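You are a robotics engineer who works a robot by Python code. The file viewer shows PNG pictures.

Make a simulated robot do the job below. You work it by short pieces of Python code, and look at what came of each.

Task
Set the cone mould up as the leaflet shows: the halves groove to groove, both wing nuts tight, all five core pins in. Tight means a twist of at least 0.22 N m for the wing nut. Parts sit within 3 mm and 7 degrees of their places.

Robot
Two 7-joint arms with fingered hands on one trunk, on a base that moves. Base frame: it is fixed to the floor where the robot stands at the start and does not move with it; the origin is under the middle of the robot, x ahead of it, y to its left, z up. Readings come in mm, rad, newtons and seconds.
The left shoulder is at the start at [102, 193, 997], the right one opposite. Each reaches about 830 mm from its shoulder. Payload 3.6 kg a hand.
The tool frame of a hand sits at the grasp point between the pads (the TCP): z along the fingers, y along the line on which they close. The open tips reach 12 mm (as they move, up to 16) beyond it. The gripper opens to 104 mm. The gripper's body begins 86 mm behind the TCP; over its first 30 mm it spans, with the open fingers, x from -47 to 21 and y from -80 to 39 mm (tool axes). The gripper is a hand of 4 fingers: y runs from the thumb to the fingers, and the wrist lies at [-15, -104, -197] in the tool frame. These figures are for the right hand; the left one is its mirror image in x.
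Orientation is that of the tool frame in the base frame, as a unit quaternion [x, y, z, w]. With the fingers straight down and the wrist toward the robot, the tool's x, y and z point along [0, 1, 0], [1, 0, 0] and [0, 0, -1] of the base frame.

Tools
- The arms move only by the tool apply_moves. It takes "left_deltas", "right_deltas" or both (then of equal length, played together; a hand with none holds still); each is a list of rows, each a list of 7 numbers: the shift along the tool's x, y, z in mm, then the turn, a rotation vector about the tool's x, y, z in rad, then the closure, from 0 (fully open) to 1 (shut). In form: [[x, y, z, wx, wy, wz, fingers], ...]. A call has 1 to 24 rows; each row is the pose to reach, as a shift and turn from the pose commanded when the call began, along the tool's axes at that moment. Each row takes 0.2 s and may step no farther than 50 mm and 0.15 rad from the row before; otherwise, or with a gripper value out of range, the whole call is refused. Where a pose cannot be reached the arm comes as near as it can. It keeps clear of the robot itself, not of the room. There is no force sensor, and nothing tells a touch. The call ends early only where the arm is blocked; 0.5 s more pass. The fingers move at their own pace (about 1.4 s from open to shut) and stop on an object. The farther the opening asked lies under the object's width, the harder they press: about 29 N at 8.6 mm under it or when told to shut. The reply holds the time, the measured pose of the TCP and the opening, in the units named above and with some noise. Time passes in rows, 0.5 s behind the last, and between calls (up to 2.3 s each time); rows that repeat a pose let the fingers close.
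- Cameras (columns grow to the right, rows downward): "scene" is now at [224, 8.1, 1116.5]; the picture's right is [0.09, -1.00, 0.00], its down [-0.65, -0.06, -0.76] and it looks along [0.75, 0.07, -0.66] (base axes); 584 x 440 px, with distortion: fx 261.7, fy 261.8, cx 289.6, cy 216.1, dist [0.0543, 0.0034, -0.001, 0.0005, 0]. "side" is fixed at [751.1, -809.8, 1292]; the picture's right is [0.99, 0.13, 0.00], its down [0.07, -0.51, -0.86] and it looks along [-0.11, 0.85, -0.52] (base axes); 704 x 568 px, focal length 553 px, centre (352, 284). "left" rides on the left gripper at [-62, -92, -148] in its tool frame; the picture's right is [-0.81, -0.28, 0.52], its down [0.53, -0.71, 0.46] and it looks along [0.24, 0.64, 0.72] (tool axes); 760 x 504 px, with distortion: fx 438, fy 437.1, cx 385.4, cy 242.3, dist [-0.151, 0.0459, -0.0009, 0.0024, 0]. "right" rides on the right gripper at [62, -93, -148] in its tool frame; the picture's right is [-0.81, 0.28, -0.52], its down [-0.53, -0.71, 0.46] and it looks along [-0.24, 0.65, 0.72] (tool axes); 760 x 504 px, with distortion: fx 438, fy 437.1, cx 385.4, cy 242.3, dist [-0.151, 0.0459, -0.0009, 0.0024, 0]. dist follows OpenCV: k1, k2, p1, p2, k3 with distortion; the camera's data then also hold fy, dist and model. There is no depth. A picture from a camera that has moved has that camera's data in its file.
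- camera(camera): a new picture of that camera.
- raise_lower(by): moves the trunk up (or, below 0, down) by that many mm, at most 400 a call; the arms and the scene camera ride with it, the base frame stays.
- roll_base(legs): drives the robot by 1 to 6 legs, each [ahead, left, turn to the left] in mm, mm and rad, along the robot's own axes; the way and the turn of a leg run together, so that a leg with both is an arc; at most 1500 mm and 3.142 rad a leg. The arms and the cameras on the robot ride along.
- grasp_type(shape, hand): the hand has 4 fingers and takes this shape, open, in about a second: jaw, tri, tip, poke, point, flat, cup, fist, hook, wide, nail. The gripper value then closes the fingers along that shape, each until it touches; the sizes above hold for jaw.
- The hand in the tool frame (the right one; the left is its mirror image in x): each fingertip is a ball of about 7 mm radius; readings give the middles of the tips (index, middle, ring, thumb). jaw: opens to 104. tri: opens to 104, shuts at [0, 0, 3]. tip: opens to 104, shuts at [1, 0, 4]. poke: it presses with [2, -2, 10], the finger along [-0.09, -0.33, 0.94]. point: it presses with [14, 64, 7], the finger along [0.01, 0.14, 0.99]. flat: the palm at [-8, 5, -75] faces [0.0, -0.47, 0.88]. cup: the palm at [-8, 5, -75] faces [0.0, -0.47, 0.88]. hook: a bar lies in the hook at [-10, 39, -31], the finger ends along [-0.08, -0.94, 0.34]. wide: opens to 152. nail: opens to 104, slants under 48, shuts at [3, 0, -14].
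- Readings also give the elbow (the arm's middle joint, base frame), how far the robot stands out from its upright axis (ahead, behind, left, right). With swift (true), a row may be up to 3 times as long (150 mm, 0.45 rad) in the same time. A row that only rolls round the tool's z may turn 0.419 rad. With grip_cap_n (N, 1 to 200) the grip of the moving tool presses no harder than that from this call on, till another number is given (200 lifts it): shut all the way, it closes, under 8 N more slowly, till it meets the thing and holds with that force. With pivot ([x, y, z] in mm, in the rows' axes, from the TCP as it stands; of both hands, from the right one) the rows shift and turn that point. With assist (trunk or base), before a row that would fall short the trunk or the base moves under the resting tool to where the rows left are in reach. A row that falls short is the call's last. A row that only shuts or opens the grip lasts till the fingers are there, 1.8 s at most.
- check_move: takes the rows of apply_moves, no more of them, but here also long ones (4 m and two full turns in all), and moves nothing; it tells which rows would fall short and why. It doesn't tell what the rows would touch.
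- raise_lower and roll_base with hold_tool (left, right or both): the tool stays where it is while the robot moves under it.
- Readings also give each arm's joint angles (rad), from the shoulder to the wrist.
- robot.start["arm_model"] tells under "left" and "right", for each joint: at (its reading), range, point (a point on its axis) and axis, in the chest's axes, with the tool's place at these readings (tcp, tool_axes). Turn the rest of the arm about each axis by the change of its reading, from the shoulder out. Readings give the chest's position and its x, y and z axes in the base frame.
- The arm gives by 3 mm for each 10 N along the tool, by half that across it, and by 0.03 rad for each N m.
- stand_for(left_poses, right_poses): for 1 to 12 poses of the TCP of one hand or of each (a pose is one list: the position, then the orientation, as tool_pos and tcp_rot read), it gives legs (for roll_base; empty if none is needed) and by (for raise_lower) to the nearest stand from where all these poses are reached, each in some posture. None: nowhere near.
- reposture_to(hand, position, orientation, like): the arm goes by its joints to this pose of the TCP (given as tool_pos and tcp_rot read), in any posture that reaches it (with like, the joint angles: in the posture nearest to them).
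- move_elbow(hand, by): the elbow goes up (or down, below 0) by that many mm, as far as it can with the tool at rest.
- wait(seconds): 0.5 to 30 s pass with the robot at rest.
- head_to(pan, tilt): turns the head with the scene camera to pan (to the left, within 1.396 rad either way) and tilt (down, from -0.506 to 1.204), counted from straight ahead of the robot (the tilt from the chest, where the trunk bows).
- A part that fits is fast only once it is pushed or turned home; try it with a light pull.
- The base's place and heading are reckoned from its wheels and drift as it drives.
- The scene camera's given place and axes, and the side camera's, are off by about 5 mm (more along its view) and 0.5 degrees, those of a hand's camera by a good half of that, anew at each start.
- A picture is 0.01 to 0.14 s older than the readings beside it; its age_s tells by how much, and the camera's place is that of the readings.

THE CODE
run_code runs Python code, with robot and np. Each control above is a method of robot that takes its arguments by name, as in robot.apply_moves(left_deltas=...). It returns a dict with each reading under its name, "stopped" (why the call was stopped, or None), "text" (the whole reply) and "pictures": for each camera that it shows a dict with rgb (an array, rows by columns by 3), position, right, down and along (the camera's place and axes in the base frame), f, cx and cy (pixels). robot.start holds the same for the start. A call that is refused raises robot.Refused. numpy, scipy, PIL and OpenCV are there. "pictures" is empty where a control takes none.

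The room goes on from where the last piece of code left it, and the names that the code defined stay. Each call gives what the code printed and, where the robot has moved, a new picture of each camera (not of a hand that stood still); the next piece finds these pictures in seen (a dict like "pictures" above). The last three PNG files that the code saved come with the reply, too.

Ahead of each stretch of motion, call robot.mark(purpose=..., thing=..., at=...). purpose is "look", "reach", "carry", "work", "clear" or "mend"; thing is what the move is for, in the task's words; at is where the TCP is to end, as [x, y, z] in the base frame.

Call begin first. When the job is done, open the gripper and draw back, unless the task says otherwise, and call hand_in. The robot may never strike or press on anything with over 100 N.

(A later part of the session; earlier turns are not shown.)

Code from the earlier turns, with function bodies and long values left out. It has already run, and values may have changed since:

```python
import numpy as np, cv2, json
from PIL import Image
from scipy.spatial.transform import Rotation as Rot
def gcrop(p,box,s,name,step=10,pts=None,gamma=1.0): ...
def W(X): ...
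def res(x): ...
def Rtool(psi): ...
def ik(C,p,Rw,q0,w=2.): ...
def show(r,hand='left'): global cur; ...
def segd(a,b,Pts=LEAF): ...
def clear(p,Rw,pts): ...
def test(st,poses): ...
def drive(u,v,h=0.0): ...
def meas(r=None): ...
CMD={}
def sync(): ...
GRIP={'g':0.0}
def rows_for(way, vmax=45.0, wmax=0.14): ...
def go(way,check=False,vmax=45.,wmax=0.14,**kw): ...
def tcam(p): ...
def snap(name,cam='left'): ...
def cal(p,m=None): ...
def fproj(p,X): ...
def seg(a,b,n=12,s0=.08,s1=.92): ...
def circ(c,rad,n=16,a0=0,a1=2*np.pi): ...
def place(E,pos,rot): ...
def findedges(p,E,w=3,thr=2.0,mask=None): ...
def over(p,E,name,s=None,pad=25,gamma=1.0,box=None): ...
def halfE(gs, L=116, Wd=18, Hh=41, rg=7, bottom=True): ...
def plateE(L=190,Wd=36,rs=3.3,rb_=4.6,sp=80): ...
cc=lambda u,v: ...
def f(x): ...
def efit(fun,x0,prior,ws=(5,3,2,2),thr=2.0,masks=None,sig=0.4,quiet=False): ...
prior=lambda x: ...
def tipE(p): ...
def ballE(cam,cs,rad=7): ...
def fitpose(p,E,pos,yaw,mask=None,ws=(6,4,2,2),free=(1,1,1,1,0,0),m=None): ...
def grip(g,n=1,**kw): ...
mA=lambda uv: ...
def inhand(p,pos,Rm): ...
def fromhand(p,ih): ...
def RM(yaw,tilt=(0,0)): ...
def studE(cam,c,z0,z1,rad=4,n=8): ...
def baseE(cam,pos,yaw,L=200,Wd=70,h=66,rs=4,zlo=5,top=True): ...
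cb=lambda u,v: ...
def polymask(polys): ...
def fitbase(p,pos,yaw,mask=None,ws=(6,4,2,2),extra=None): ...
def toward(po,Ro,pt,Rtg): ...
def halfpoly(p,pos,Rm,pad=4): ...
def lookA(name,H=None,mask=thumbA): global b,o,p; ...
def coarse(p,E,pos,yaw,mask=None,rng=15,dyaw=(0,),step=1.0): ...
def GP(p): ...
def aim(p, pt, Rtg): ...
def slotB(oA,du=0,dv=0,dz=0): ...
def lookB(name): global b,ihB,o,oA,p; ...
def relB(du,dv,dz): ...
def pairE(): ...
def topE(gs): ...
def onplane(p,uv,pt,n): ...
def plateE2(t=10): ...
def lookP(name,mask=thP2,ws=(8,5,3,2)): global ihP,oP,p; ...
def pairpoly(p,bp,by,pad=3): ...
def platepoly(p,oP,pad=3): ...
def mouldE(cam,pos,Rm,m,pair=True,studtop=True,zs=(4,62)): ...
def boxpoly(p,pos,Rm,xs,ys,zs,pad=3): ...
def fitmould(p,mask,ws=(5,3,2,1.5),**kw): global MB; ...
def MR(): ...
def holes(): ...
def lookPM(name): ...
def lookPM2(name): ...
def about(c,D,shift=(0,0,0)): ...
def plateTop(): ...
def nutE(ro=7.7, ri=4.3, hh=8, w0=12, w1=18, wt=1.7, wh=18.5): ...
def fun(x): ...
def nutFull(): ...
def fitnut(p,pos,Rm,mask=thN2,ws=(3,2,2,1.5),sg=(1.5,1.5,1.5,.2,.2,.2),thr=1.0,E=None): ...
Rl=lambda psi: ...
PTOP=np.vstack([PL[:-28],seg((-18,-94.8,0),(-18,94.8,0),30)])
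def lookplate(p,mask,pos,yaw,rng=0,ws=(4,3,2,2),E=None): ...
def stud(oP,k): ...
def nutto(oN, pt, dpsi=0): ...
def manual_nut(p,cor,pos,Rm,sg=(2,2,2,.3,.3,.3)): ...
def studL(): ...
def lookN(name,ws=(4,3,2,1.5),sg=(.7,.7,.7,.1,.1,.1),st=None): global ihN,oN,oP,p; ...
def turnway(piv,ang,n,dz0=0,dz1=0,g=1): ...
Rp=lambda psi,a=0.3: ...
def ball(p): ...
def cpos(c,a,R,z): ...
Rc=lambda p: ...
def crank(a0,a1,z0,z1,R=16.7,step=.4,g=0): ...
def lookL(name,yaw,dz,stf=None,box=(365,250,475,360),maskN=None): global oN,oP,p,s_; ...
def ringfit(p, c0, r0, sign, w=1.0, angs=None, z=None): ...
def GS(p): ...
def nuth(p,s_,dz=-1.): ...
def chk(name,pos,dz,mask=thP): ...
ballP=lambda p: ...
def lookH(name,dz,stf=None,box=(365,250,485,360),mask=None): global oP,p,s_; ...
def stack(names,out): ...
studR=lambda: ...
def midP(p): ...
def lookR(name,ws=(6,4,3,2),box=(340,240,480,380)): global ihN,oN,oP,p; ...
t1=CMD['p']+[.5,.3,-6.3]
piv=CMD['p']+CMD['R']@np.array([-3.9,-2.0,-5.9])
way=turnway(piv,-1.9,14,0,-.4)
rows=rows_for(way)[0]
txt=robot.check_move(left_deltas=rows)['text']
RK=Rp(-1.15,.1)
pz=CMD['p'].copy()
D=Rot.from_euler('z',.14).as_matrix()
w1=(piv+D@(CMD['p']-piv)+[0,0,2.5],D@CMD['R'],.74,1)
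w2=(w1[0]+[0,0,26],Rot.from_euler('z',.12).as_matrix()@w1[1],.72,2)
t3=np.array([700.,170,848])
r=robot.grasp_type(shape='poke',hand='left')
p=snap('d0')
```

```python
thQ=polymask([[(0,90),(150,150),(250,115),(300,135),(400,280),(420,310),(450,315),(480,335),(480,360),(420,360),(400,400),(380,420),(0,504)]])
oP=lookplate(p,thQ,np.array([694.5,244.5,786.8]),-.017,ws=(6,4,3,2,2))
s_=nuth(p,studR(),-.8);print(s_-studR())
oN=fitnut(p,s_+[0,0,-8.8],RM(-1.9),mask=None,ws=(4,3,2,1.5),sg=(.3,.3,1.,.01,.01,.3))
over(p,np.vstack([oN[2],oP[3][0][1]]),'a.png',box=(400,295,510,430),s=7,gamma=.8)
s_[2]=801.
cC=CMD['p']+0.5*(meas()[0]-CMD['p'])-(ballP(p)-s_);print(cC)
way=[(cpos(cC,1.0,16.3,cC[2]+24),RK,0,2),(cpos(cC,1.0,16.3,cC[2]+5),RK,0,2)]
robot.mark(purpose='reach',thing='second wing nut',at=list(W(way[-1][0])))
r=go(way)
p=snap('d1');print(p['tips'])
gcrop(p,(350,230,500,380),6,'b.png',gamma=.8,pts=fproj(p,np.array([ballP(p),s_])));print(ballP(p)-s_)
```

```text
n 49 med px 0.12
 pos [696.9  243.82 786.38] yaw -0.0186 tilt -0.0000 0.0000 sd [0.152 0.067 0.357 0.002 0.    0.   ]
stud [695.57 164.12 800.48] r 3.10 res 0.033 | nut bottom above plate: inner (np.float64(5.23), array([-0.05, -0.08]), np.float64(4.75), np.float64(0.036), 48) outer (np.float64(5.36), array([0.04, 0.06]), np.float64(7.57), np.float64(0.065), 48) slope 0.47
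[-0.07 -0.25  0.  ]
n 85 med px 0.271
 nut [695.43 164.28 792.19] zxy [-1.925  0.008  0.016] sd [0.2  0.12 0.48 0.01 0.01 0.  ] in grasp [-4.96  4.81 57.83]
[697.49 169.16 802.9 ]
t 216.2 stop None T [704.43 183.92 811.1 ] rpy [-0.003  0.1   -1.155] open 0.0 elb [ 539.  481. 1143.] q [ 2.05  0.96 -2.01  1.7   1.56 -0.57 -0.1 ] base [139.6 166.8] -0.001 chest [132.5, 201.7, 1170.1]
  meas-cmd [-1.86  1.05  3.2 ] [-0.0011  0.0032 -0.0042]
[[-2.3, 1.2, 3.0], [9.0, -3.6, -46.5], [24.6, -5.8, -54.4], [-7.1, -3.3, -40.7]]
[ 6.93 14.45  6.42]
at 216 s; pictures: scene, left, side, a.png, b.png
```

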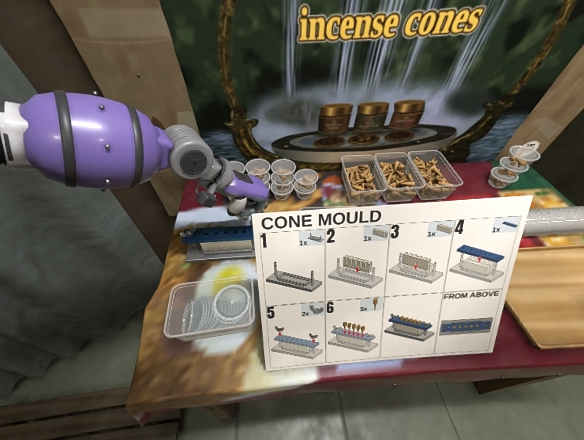

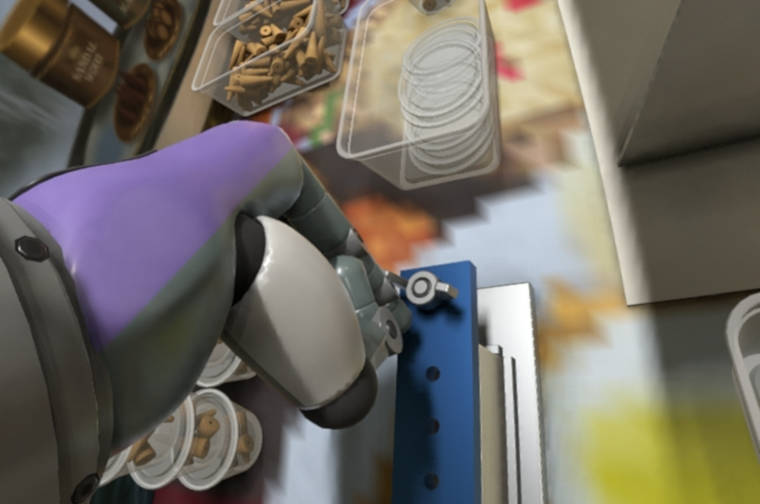

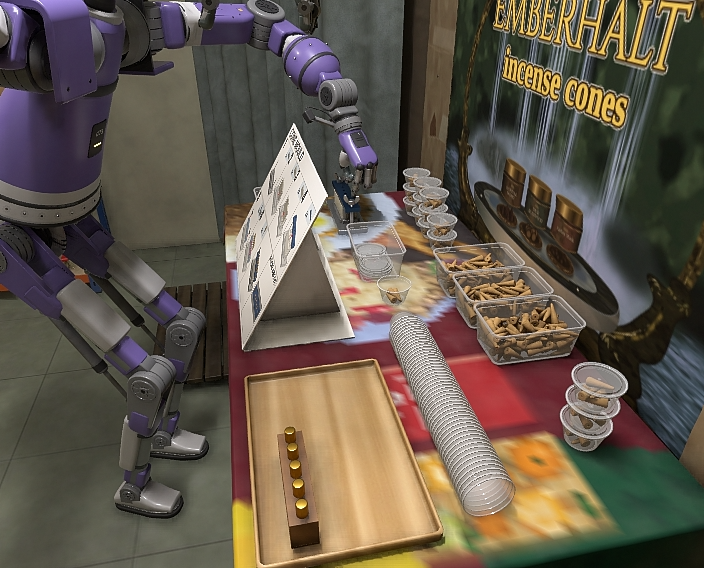

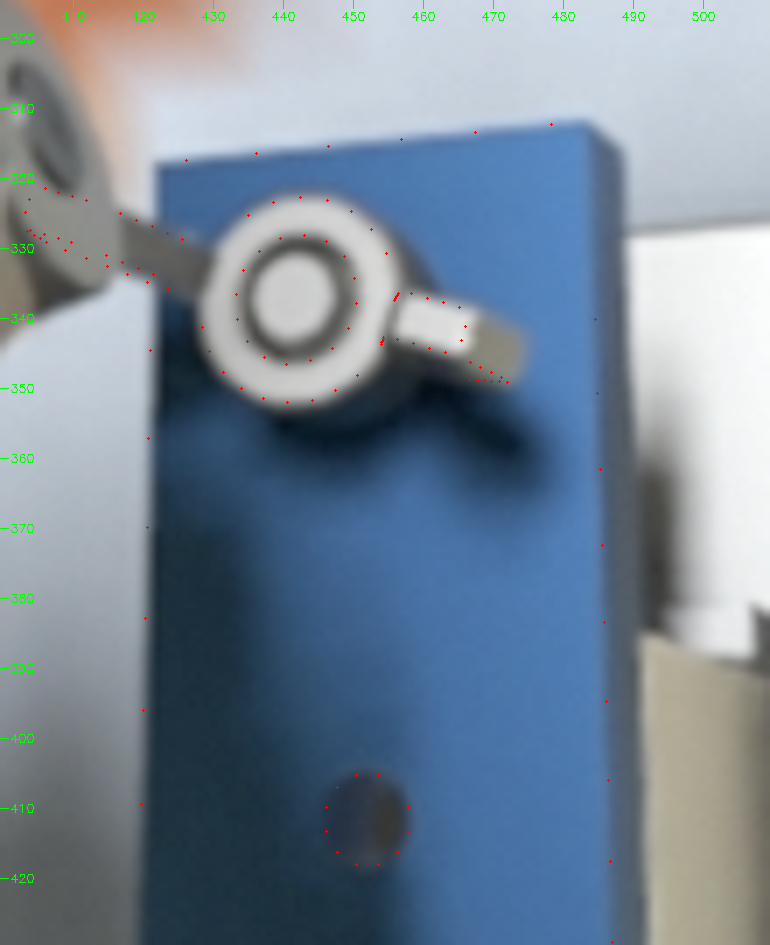

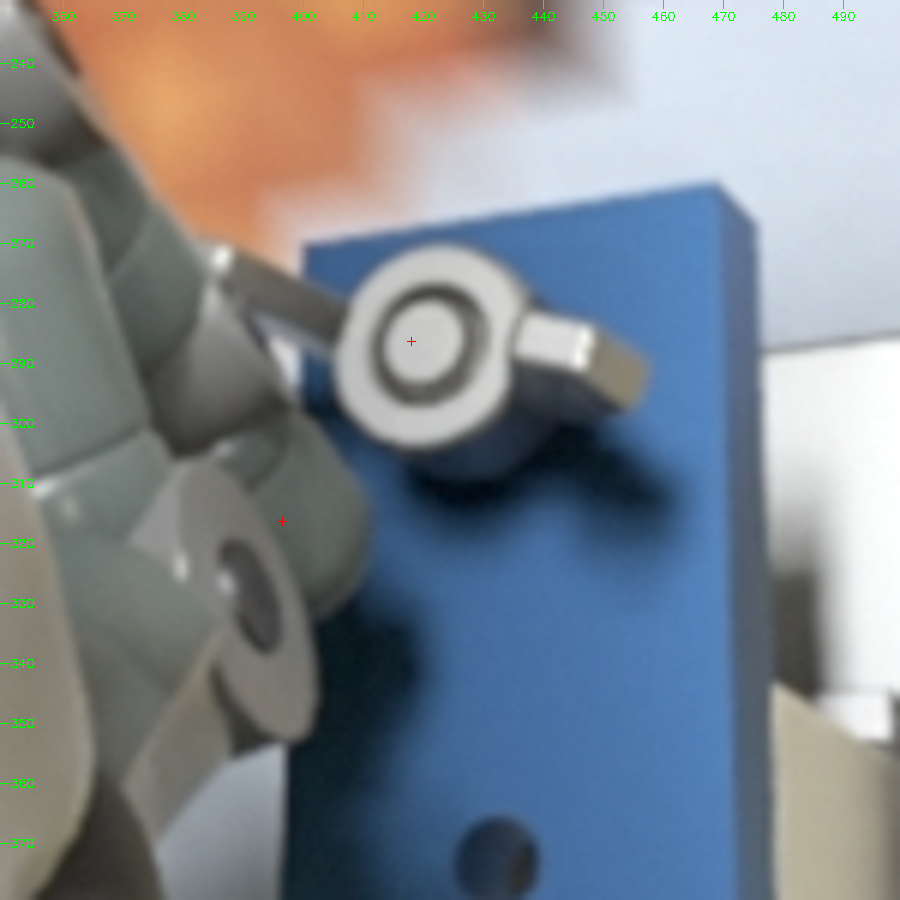

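```python
thQ=polymask([[(0,90),(150,150),(250,115),(300,135),(385,260),(440,262),(485,300),(485,345),(420,350),(400,400),(380,420),(0,504)]])
def lookQ(name,dz,stf=studR,box=(365,250,495,370),out='a.png'):
    global p,oP,s_
    p=snap(name)
    pos,yaw=coarse(p,PTOP,oP[0],oP[1],thQ,rng=5,dyaw=(-.02,0,.02))
    oP=lookplate(p,thQ,pos,yaw,ws=(4,3,2,2))
    s_=nuth(p,stf(),dz);b=ballP(p)-s_;print('ball-stud',b,'R,a',np.hypot(*b[:2]),np.arctan2(b[1],b[0]),p['tips'][0],'stud-plate',s_-stf())
    gcrop(p,box,7,out,gamma=.8)
cC=cC+[0.3,-.4,0]
way=crank(1.0,.1-2*np.pi,4.,3.0,step=.38,R=16.5)
robot.mark(purpose='work',thing='second wing nut',at=list(W(way[-1][0])))
r=go(way);lookQ('d2',-2,out='x1.png')
if np.linalg.norm(oP[0][:2]-[696.3,244])<3.5:
    r=go(crank(.1,.1-2*np.pi,3.,2.0,step=.38,R=16.5));lookQ('d3',-3,out='x2.png');stack(['x1.png','x2.png'],'a.png')
```

```text
t 220.5 stop None T [712.63 171.31 807.1 ] rpy [-0.002  0.104 -1.153] open 0.0 elb [ 546.  471. 1143.] q [ 2.05  0.92 -2.01  1.66  1.57 -0.57 -0.1 ] base [139.64 166.89] -0.001 chest [133.0, 201.7, 1170.7]
  meas-cmd [-1.57  0.91  1.2 ] [ 0.0029  0.0033 -0.0024]
coarse (np.float64(592.0553100658415), np.float64(-1.0), np.float64(-1.0), -0.02)
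n 43 med px 0.085
 pos [695.41 243.02 787.23] yaw -0.0169 tilt -0.0000 0.0000 sd [0.142 0.049 0.307 0.002 0.    0.   ]
stud [694.09 163.48 801.33] r 3.01 res 0.037 | nut bottom above plate: inner (np.float64(4.23), array([-0.04, -0.05]), np.float64(4.84), np.float64(0.037), 48) outer (np.float64(4.29), array([-0.02, -0.03]), np.float64(7.55), np.float64(0.04), 45) slope 0.53
ball-stud [14.32  3.46  3.6 ] R,a 14.73470488808631 0.23690902833468214 [-1.5, -0.9, 3.0] stud-plate [-0.2  -0.09  0.  ]
t 224.9 stop None T [713.17 171.34 806.6 ] rpy [-0.001  0.101 -1.153] open 0.0 elb [ 552.  470. 1144.] q [ 2.05  0.91 -2.03  1.65  1.58 -0.56 -0.1 ] base [139.64 166.89] -0.001 chest [132.6, 201.6, 1171.1]
  meas-cmd [-1.03  0.93  1.7 ] [ 0.001   0.0012 -0.0024]
coarse (np.float64(621.7939737656325), np.float64(-1.0), np.float64(0.0), 0)
n 45 med px 0.069
 pos [694.51 243.35 786.62] yaw -0.0159 tilt -0.0000 0.0000 sd [0.128 0.049 0.272 0.002 0.    0.   ]
stud [693.21 163.84 800.72] r 2.92 res 0.053 | nut bottom above plate: inner (np.float64(3.27), array([-0.04, -0.06]), np.float64(4.87), np.float64(0.038), 48) outer (np.float64(3.28), array([0.01, 0.01]), np.float64(7.54), np.float64(0.035), 48) slope 0.53
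ball-stud [15.19  3.65  3.97] R,a 15.622269896533718 0.23549830821408907 [-3.3, -9.2, -1.7] stud-plate [-0.26 -0.05  0.  ]
at 225 s; pictures: scene, left, side, x1.png, x2.png, a.png
```

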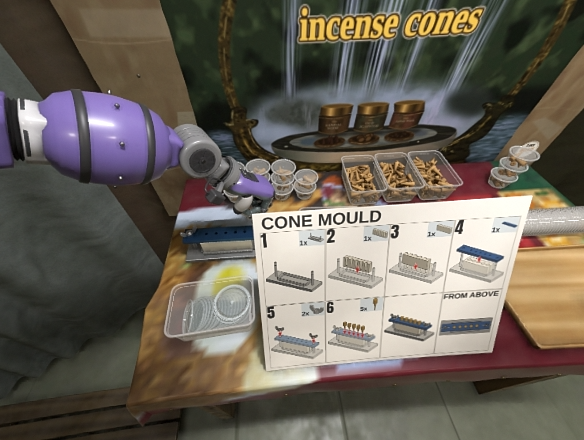

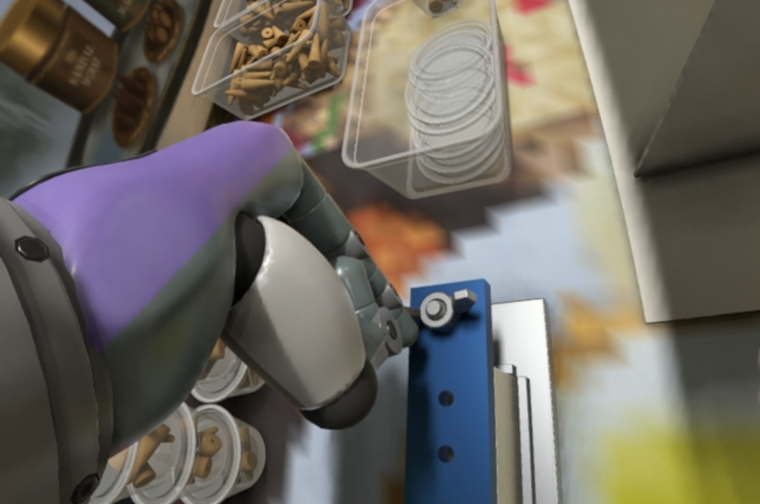

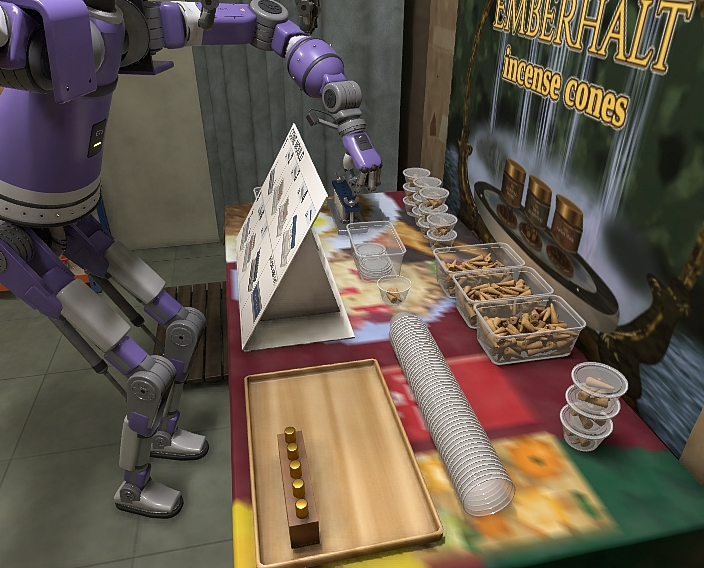

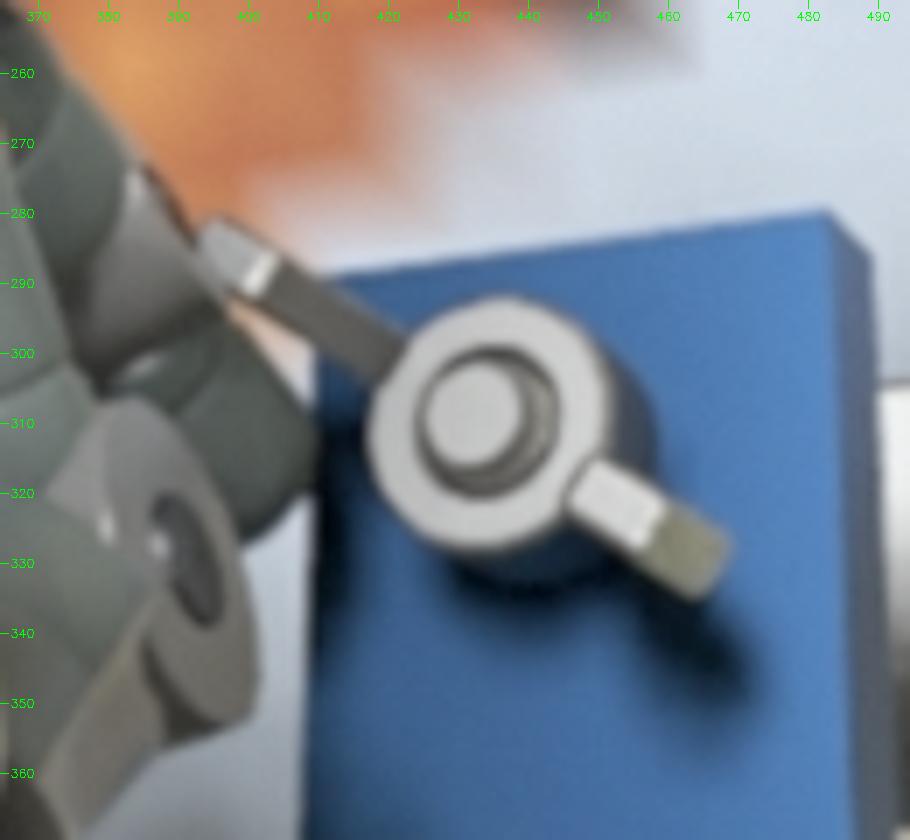

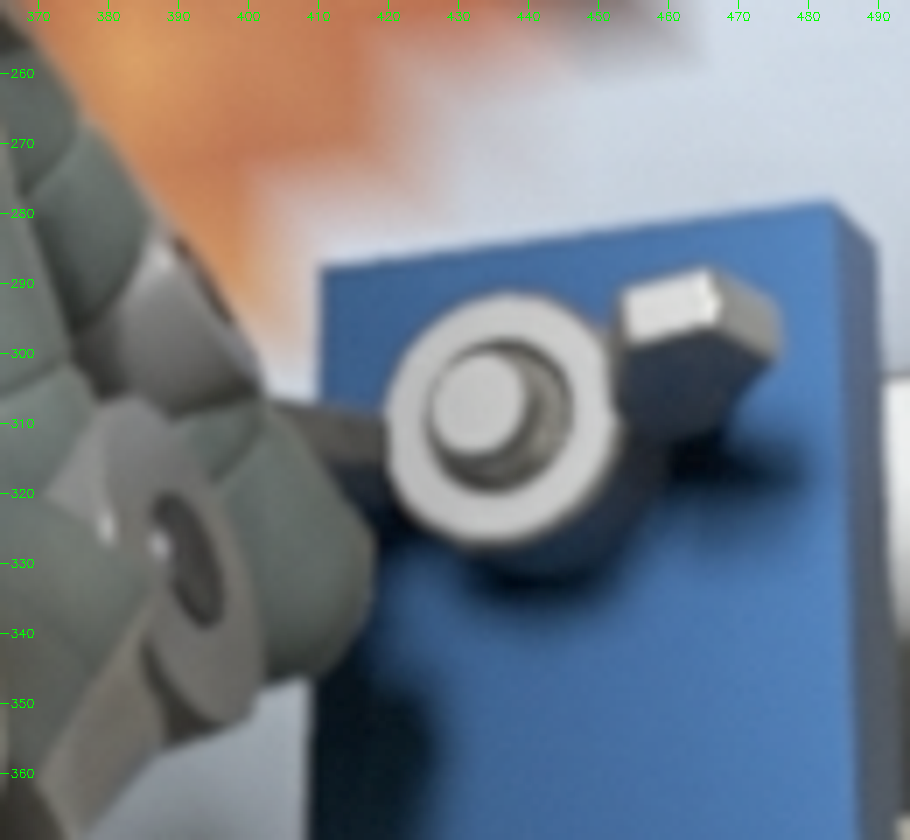

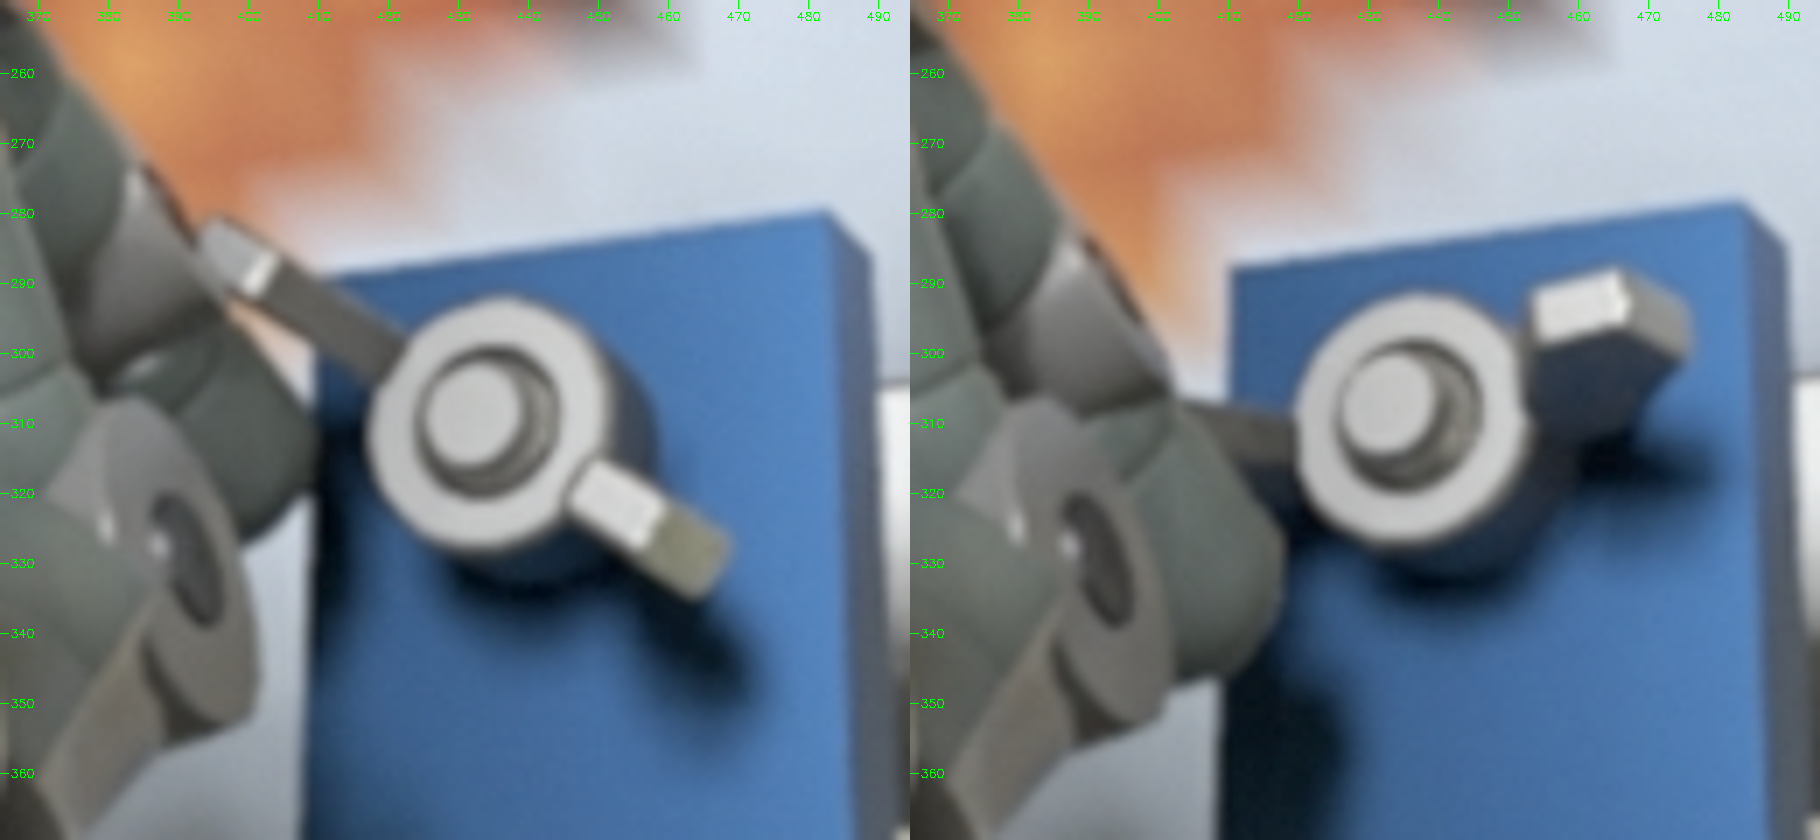

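```python
way=crank(.1,-.8,2.,1.8,step=.25,R=16.5)+crank(-.8,1.2-2*np.pi,1.8,1.0,step=.36,R=16.5)+crank(1.2,.1,1.,1.,step=.25,R=16.5)
robot.mark(purpose='work',thing='second wing nut',at=list(W(way[-1][0])))
r=go(way,grip_cap_n=14);lookQ('d4',-4)
```

```text
t 230.1 stop None T [713.98 170.   805.1 ] rpy [-0.002  0.098 -1.154] open 0.0 elb [ 546.  468. 1143.] q [ 2.05  0.91 -2.03  1.65  1.58 -0.56 -0.1 ] base [139.6 166.8] -0.001 chest [134.6, 201.7, 1169.5]
  meas-cmd [-0.23 -0.41  1.2 ] [-0.003   0.0011 -0.0042]
coarse (np.float64(581.4761935909523), np.float64(-3.0), np.float64(-1.0), -0.02)
n 49 med px 0.142
 pos [693.12 242.63 786.67] yaw -0.0690 tilt -0.0000 0.0000 sd [0.116 0.049 0.264 0.002 0.    0.   ]
stud [686.97 163.22 800.77] r 2.95 res 0.033 | nut bottom above plate: inner (np.float64(2.85), array([-0.01, -0.01]), np.float64(4.89), np.float64(0.061), 48) outer (np.float64(2.77), array([0., 0.]), np.float64(7.54), np.float64(0.036), 48) slope 0.49
ball-stud [23.46  2.22  2.22] R,a 23.562368081047417 0.09428457072082128 [-2.0, 1.3, 3.6] stud-plate [-0.89 -0.12  0.  ]
at 230 s; pictures: scene, side, a.png
```

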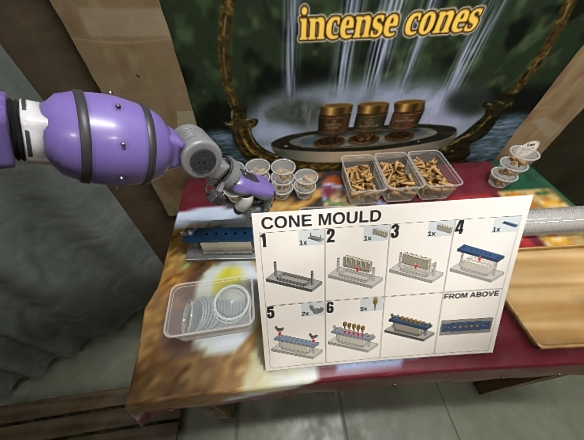

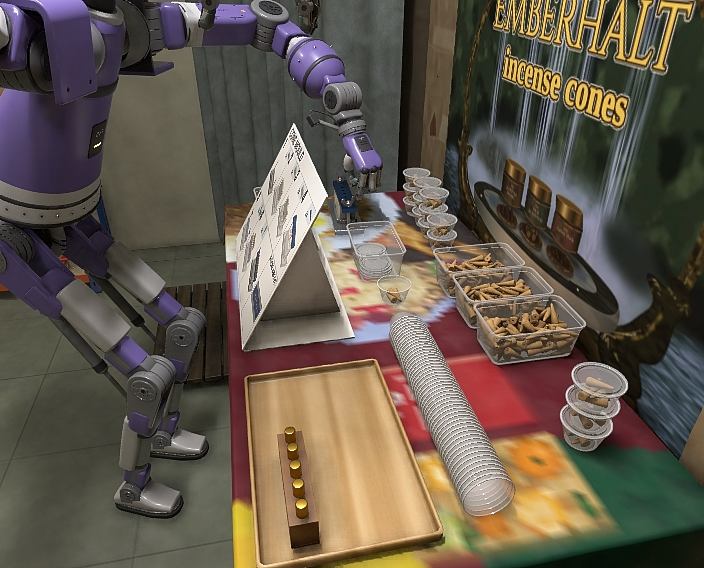

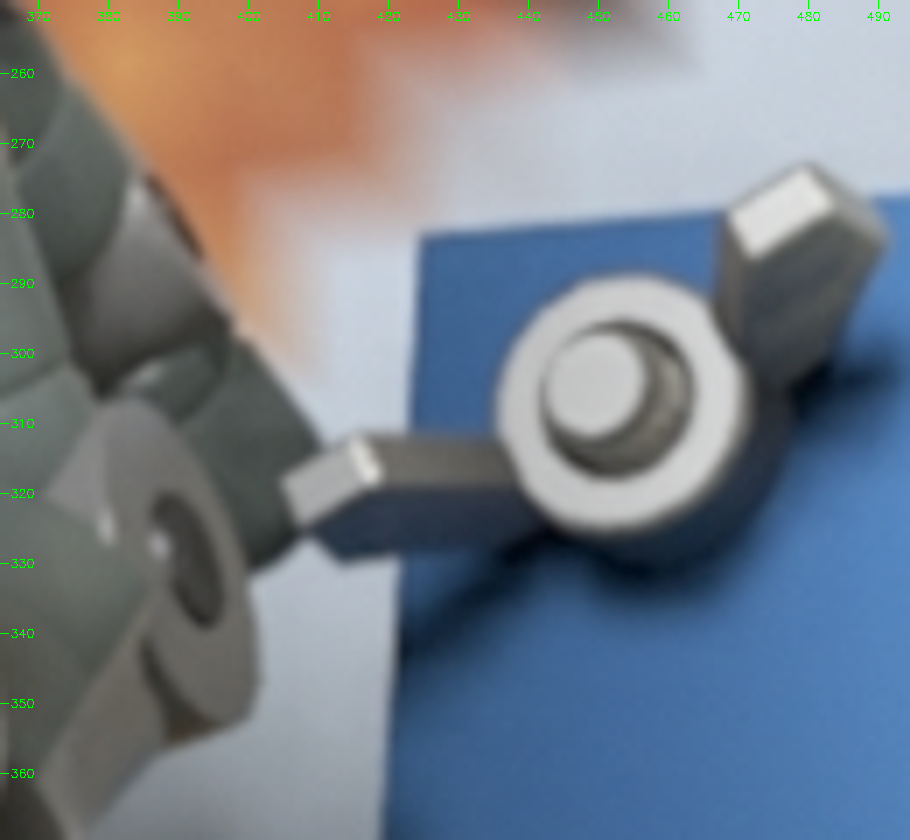

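```python
cC=CMD['p']-(ballP(p)-s_);print(cC)
def hop(z,a0=1.85,a1=-1.0):
    return [(cpos(cC,a0+.25,16.5,cC[2]+z+9),RK,0,1),(cpos(cC,a0+.25,13,cC[2]+18),RK,0,1),(cpos(cC,a1,16.5,cC[2]+18),RK,0,2)]
way=[(cpos(cC,-.4,20,cC[2]+1.6),RK,0,1),(cpos(cC,-.95,17.3,cC[2]+1.4),RK,0,1),(cpos(cC,-1.5,16.5,cC[2]+1.2),RK,0,1)]+crank(-1.5,1.8-2*np.pi,1.2,1.,step=.3,R=16.5)+hop(1.,a1=-.9)
robot.mark(purpose='work',thing='second wing nut',at=list(W(way[-1][0])))
r=go(way)
thQ=polymask([[(0,90),(150,150),(250,115),(300,135),(385,260),(440,300),(470,340),(460,410),(400,410),(380,420),(0,504)]])
oP=(oP[0],-.07)
lookQ('d5',-4,box=(360,280,500,420))
```

```text
[690.75 168.19 801.67]
t 233.9 stop None T [701.82 155.81 820.2 ] rpy [-0.003  0.1   -1.155] open 0.0 elb [ 549.  465. 1154.] q [ 2.12  0.89 -2.06  1.71  1.53 -0.57  0.01] base [139.6 166.8] -0.001 chest [134.7, 201.5, 1168.7]
  meas-cmd [0.81 0.55 0.53] [-0.0011  0.0032 -0.0042]
coarse (np.float64(577.8650648408438), np.float64(1.0), np.float64(-1.0), -0.02)
n 43 med px 0.073
 pos [693.   241.98 787.84] yaw -0.0696 tilt -0.0000 0.0000 sd [0.154 0.048 0.31  0.002 0.    0.   ]
stud [686.72 162.64 801.94] r 2.95 res 0.042 | nut bottom above plate: inner (np.float64(2.65), array([-0.05, -0.1 ]), np.float64(4.9), np.float64(0.075), 48) outer (np.float64(2.47), array([-0.01, -0.02]), np.float64(7.54), np.float64(0.062), 48) slope 0.45
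ball-stud [ 12.12 -12.13  17.19] R,a 17.150242750833524 -0.7859649947977503 [-3.4, 0.0, 2.7] stud-plate [-0.97 -0.05  0.  ]
at 234 s; pictures: scene, left, side, a.png
```

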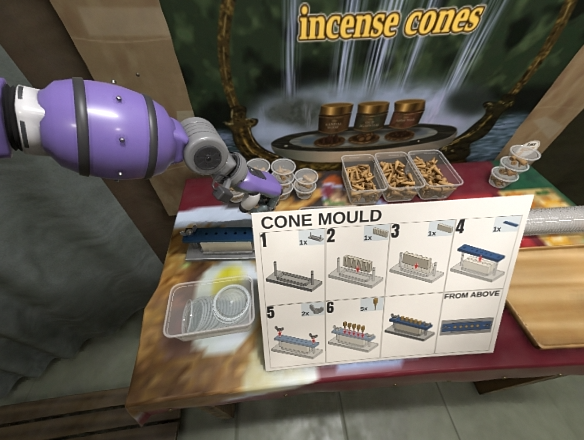

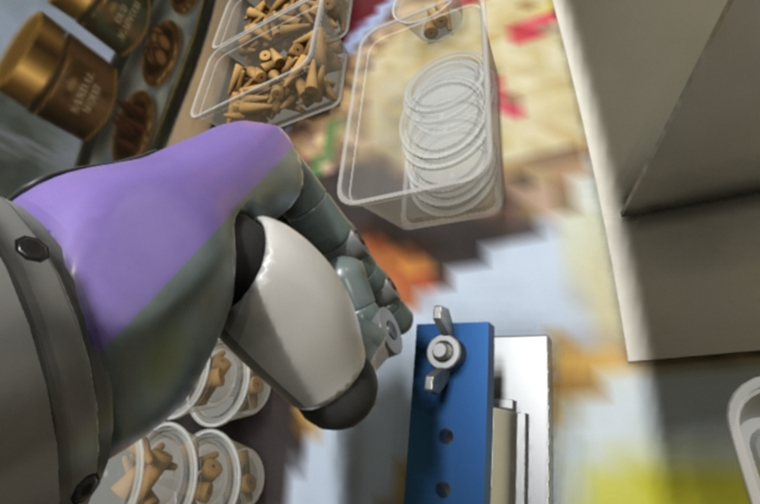

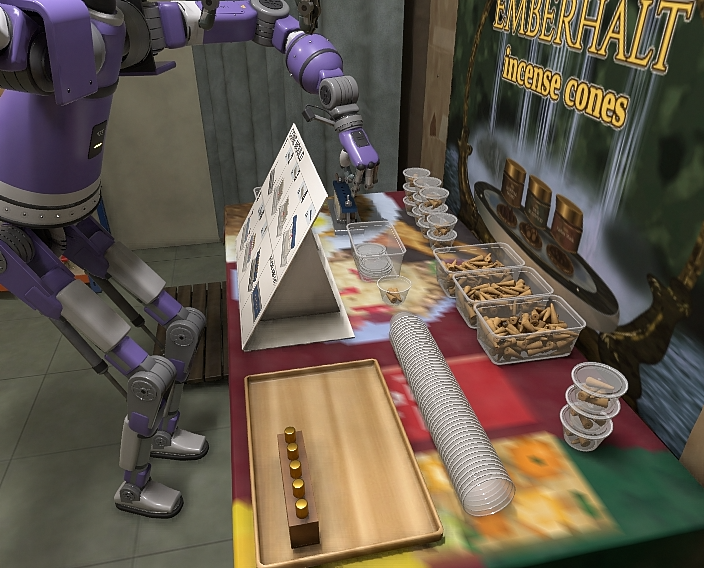

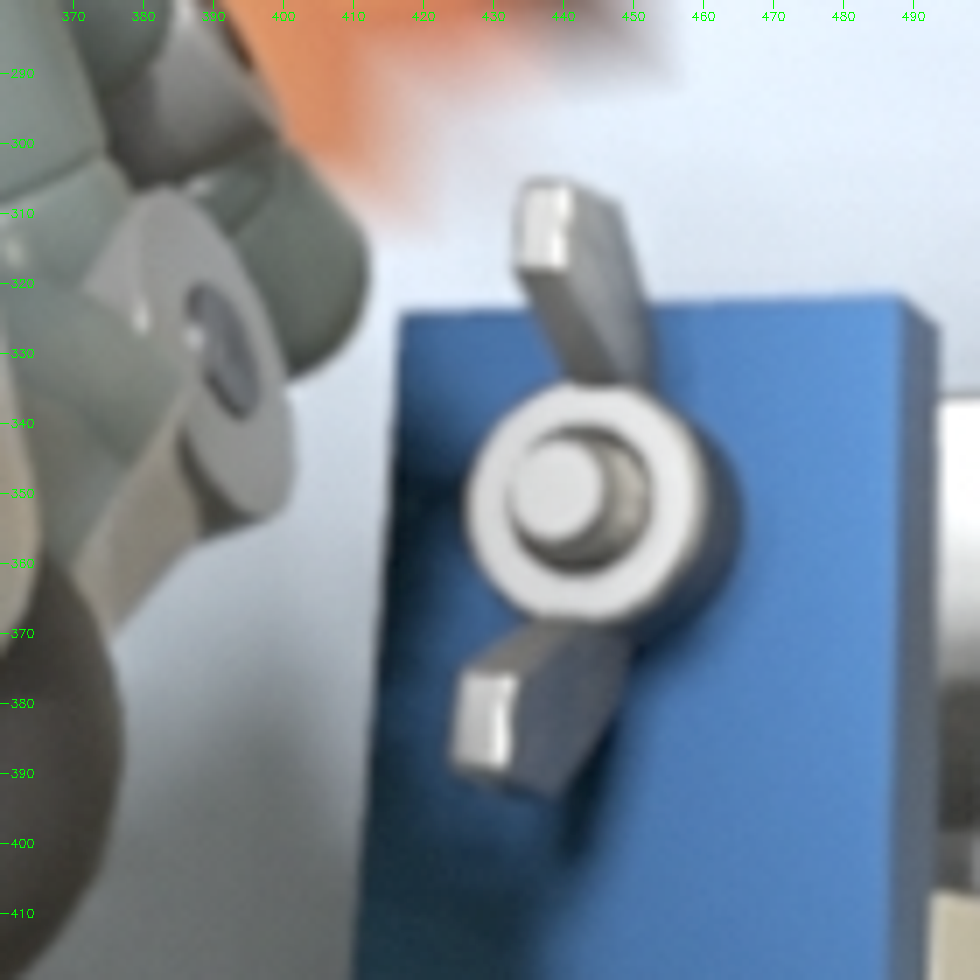

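```python
for k,z in enumerate((1.,.6)):
    way=[(cpos(cC,-.9,16.5,cC[2]+z),RK,0,2)]+crank(-.9,1.75-2*np.pi,z,z-.4,step=.3,R=16.5)+hop(z,a0=1.8,a1=-.9)
    robot.mark(purpose='work',thing='second wing nut',at=list(W(way[-1][0])))
    r=go(way)
    lookQ('d%d'%(6+k),-4.3-.5*k,box=(360,280,500,420),out='x%d.png'%(k+1))
    if abs(oP[1]+.07)>.02: break
stack(['x1.png','x2.png'],'a.png')
```

```text
t 238.2 stop None T [700.46 155.55 820.  ] rpy [-0.003  0.1   -1.155] open 0.0 elb [ 551.  460. 1155.] q [ 2.11  0.89 -2.07  1.71  1.52 -0.56  0.02] base [139.6 166.8] -0.001 chest [132.7, 201.2, 1171.7]
  meas-cmd [-0.55  0.29  0.33] [-0.0011  0.0032 -0.0042]
coarse (np.float64(504.90680583954537), np.float64(1.0), np.float64(1.0), 0)
n 41 med px 0.078
 pos [694.05 242.84 787.41] yaw -0.0713 tilt -0.0000 0.0000 sd [0.161 0.05  0.318 0.002 0.    0.   ]
stud [687.61 163.51 801.51] r 2.89 res 0.050 | nut bottom above plate: inner (np.float64(1.99), array([-0.04, -0.09]), np.float64(4.87), np.float64(0.072), 46) outer (np.float64(2.06), array([0.02, 0.04]), np.float64(7.5), np.float64(0.062), 44) slope 0.46
ball-stud [ 11.3  -12.82  16.91] R,a 17.09006261110993 -0.8480586343314167 [-2.9, -2.7, 2.0] stud-plate [-1.   -0.05  0.  ]
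t 242.5 stop None T [699.73 155.59 818.6 ] rpy [-0.002  0.1   -1.154] open 0.0 elb [ 554.  463. 1158.] q [ 2.15  0.88 -2.1   1.72  1.54 -0.55  0.02] base [139.6 166.8] -0.001 chest [133.9, 201.2, 1166.3]
  meas-cmd [-1.28  0.33 -1.07] [-0.001   0.0012 -0.0043]
coarse (np.float64(502.74909081187104), np.float64(-2.0), np.float64(0.0), 0)
n 41 med px 0.11
 pos [691.94 242.72 787.17] yaw -0.0685 tilt -0.0000 0.0000 sd [0.159 0.049 0.312 0.002 0.    0.   ]
stud [685.76 163.34 801.27] r 2.91 res 0.053 | nut bottom above plate: inner (np.float64(1.32), array([-0.06, -0.11]), np.float64(4.88), np.float64(0.043), 42) outer (np.float64(1.37), array([-0.01, -0.01]), np.float64(7.51), np.float64(0.052), 44) slope 0.46
ball-stud [ 10.58 -12.7   16.72] R,a 16.52656582550796 -0.8759843952156063 [-2.6, 0.8, 2.9] stud-plate [-0.96 -0.09  0.  ]
at 242 s; pictures: scene, side, x1.png, x2.png, a.png
```

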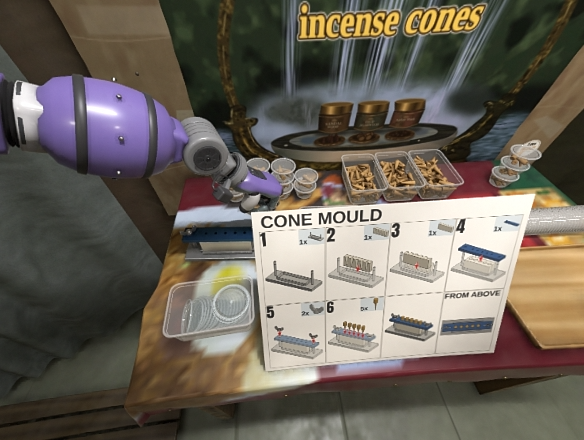

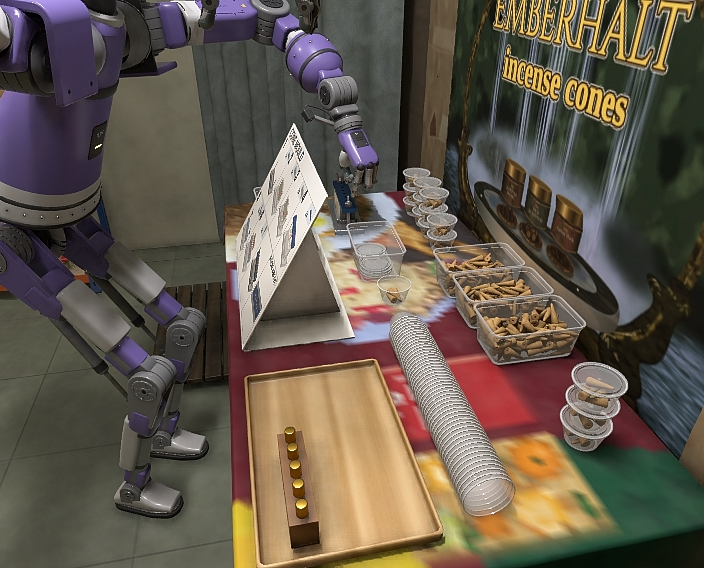

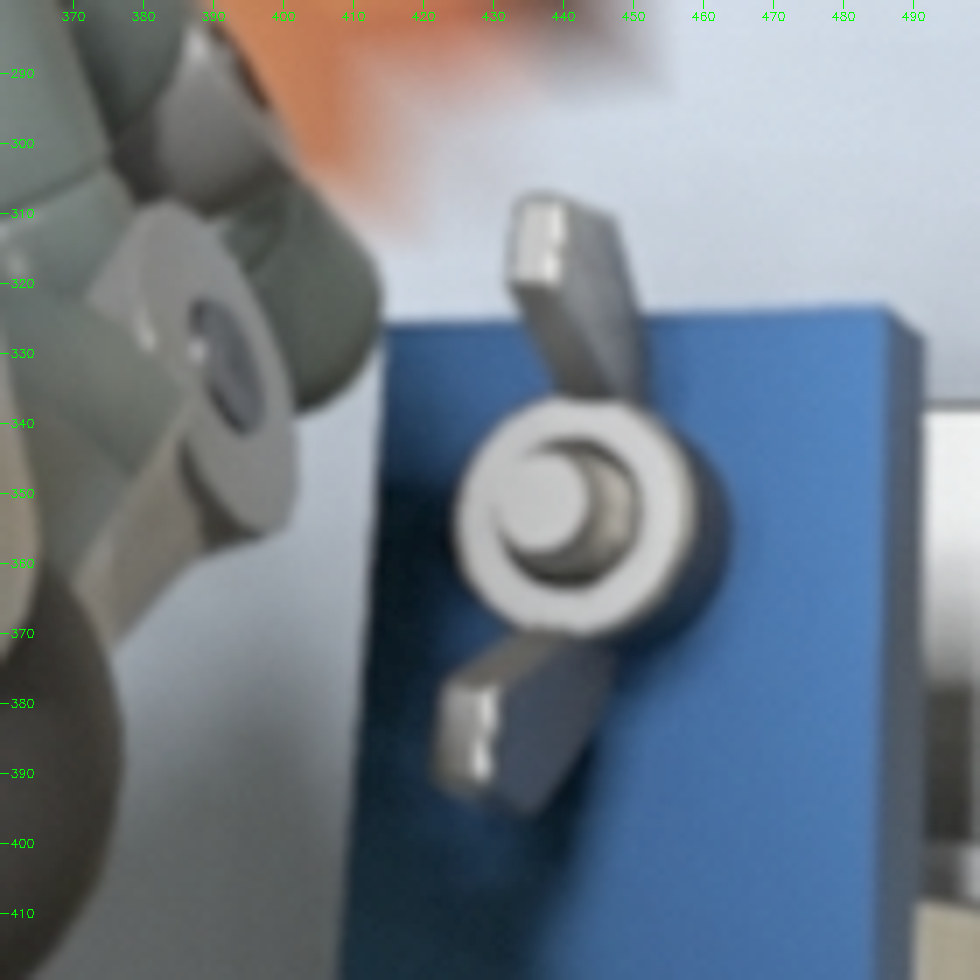

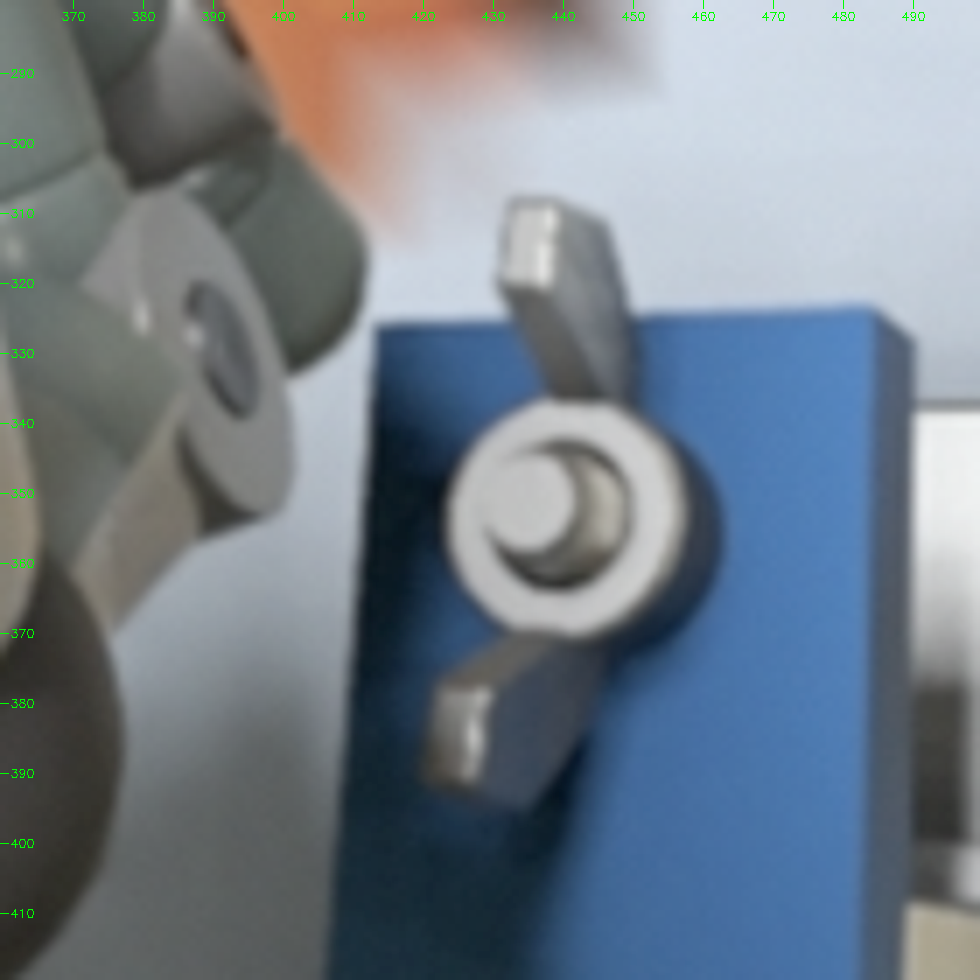

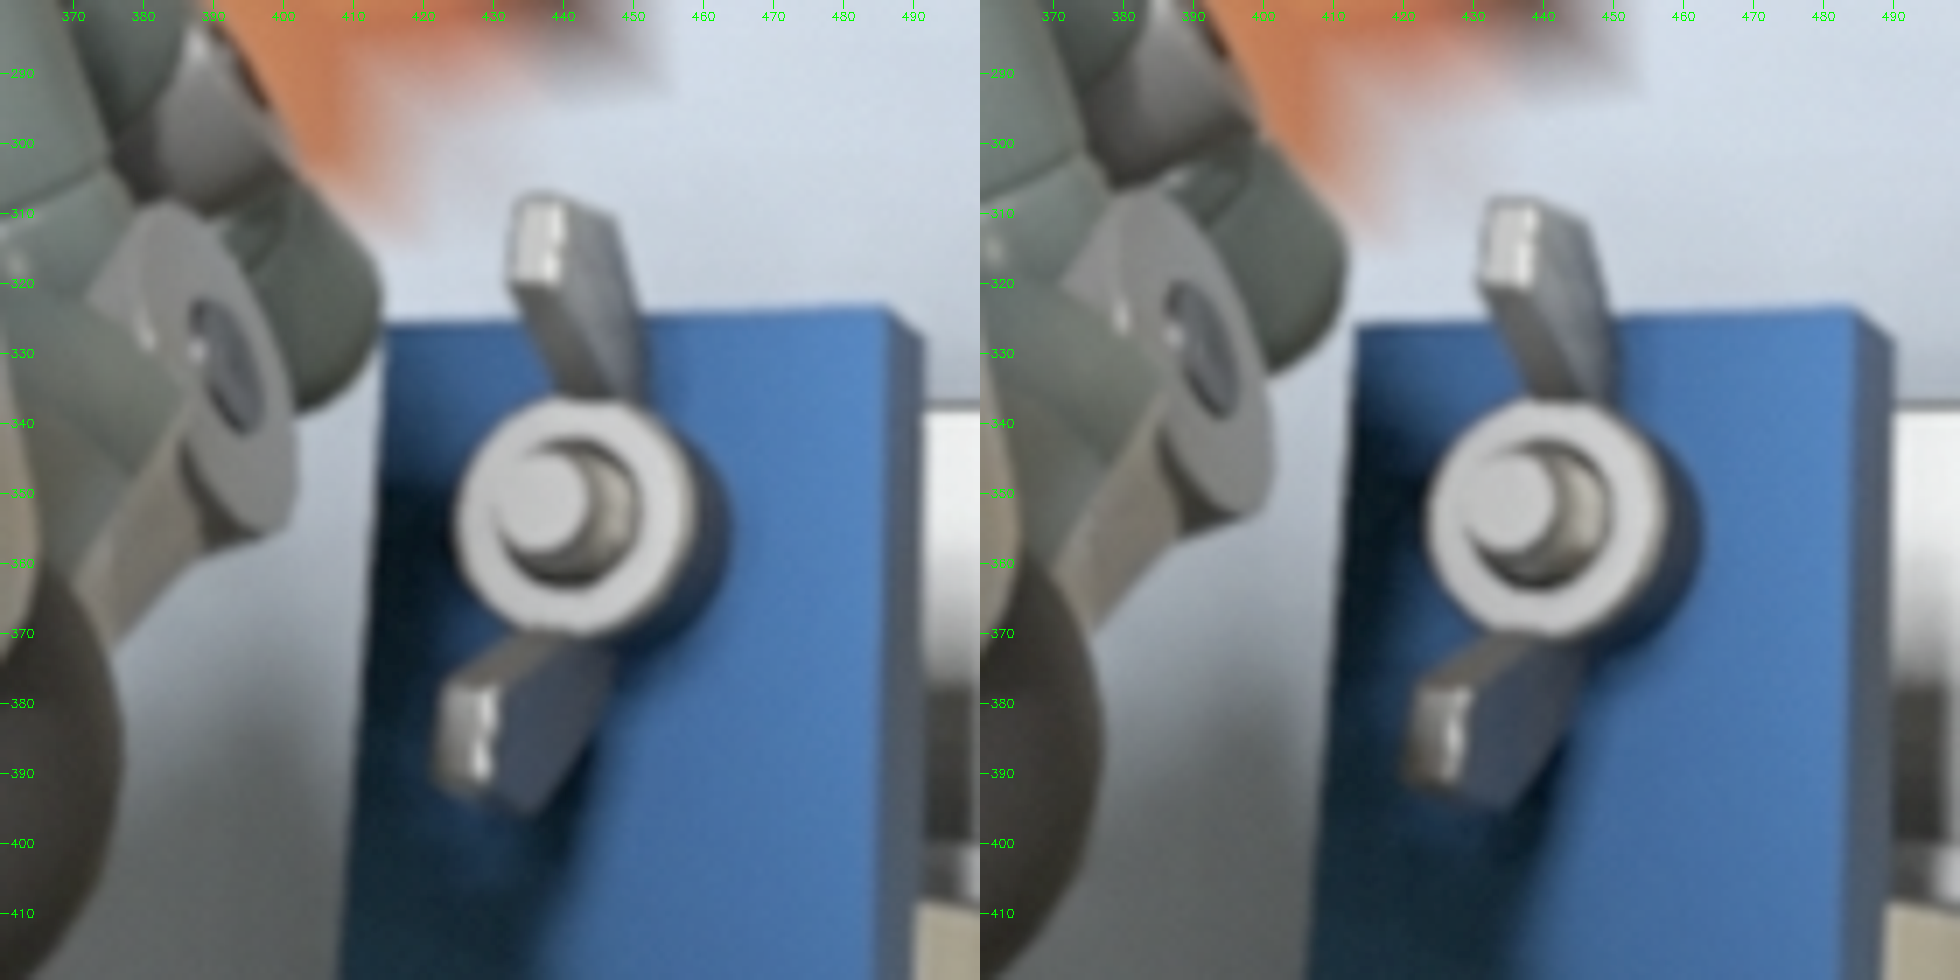

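```python
sR=s_.copy();sR[2]=801.;sR[:2]=[686.5,163.3]
robot.mark(purpose='reach',thing='second wing nut',at=list(W(sR+[4,4,-19])))
RN=Rtool(-.92)@Rot.from_rotvec([-.04,0,0]).as_matrix()
r=go([(np.array([697.,172,835]),Rp(-1.0,.0),0)])
r=robot.grasp_type(shape='nail',hand='left');show(r);GRIP['g']=0
p=snap('e0')
t1,R1=toward(midP(p),p['R'],sR+[0,0,-4.2],RN);print(t1)
r=go([(t1+[1,3,42],R1,.4,2),(t1+[0,0,27],R1,.75,3),(t1+[0,0,17],R1,.76,2)])
p=snap('e1');print(p['tips'])
gcrop(p,(330,240,480,390),6,'a.png',gamma=.7)
```

```text
t 243.4 stop None T [696.78 172.93 835.7 ] rpy [-0.004 -0.003 -1.002] open 0.0 elb [ 531.  500. 1159.] q [ 2.16  1.02 -2.1   1.87  1.24 -0.5   0.37] base [139.6 166.8] -0.001 chest [133.9, 201.2, 1166.3]
  meas-cmd [-0.22  0.93  0.7 ] [-0.0042  0.0015 -0.0019]
t 244.3 stop None T [697.1  172.93 835.8 ] rpy [-0.004 -0.    -1.002] open 94.8 elb [ 531.  500. 1159.] q [ 2.17  1.02 -2.1   1.87  1.24 -0.5   0.36] base [139.6 166.8] -0.001 chest [133.9, 201.2, 1166.3]
[688.81 166.91 778.6 ]
t 247.3 stop None T [687.89 168.41 797.3 ] rpy [ 0.003 -0.04  -0.921] open 27.7 elb [ 530.  496. 1134.] q [ 1.98  1.01 -2.03  1.88  0.84 -0.48  0.73] base [139.6 166.8] -0.001 chest [134.4, 201.4, 1170.1]
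  meas-cmd [-0.92  1.5   1.7 ] [-0.001   0.0006 -0.0033]
[[-1.5, 19.3, -14.1], [9.0, -3.6, -46.5], [24.6, -5.8, -54.4], [-1.8, -22.0, -15.1]]
at 247 s; pictures: scene, left, side, a.png
```

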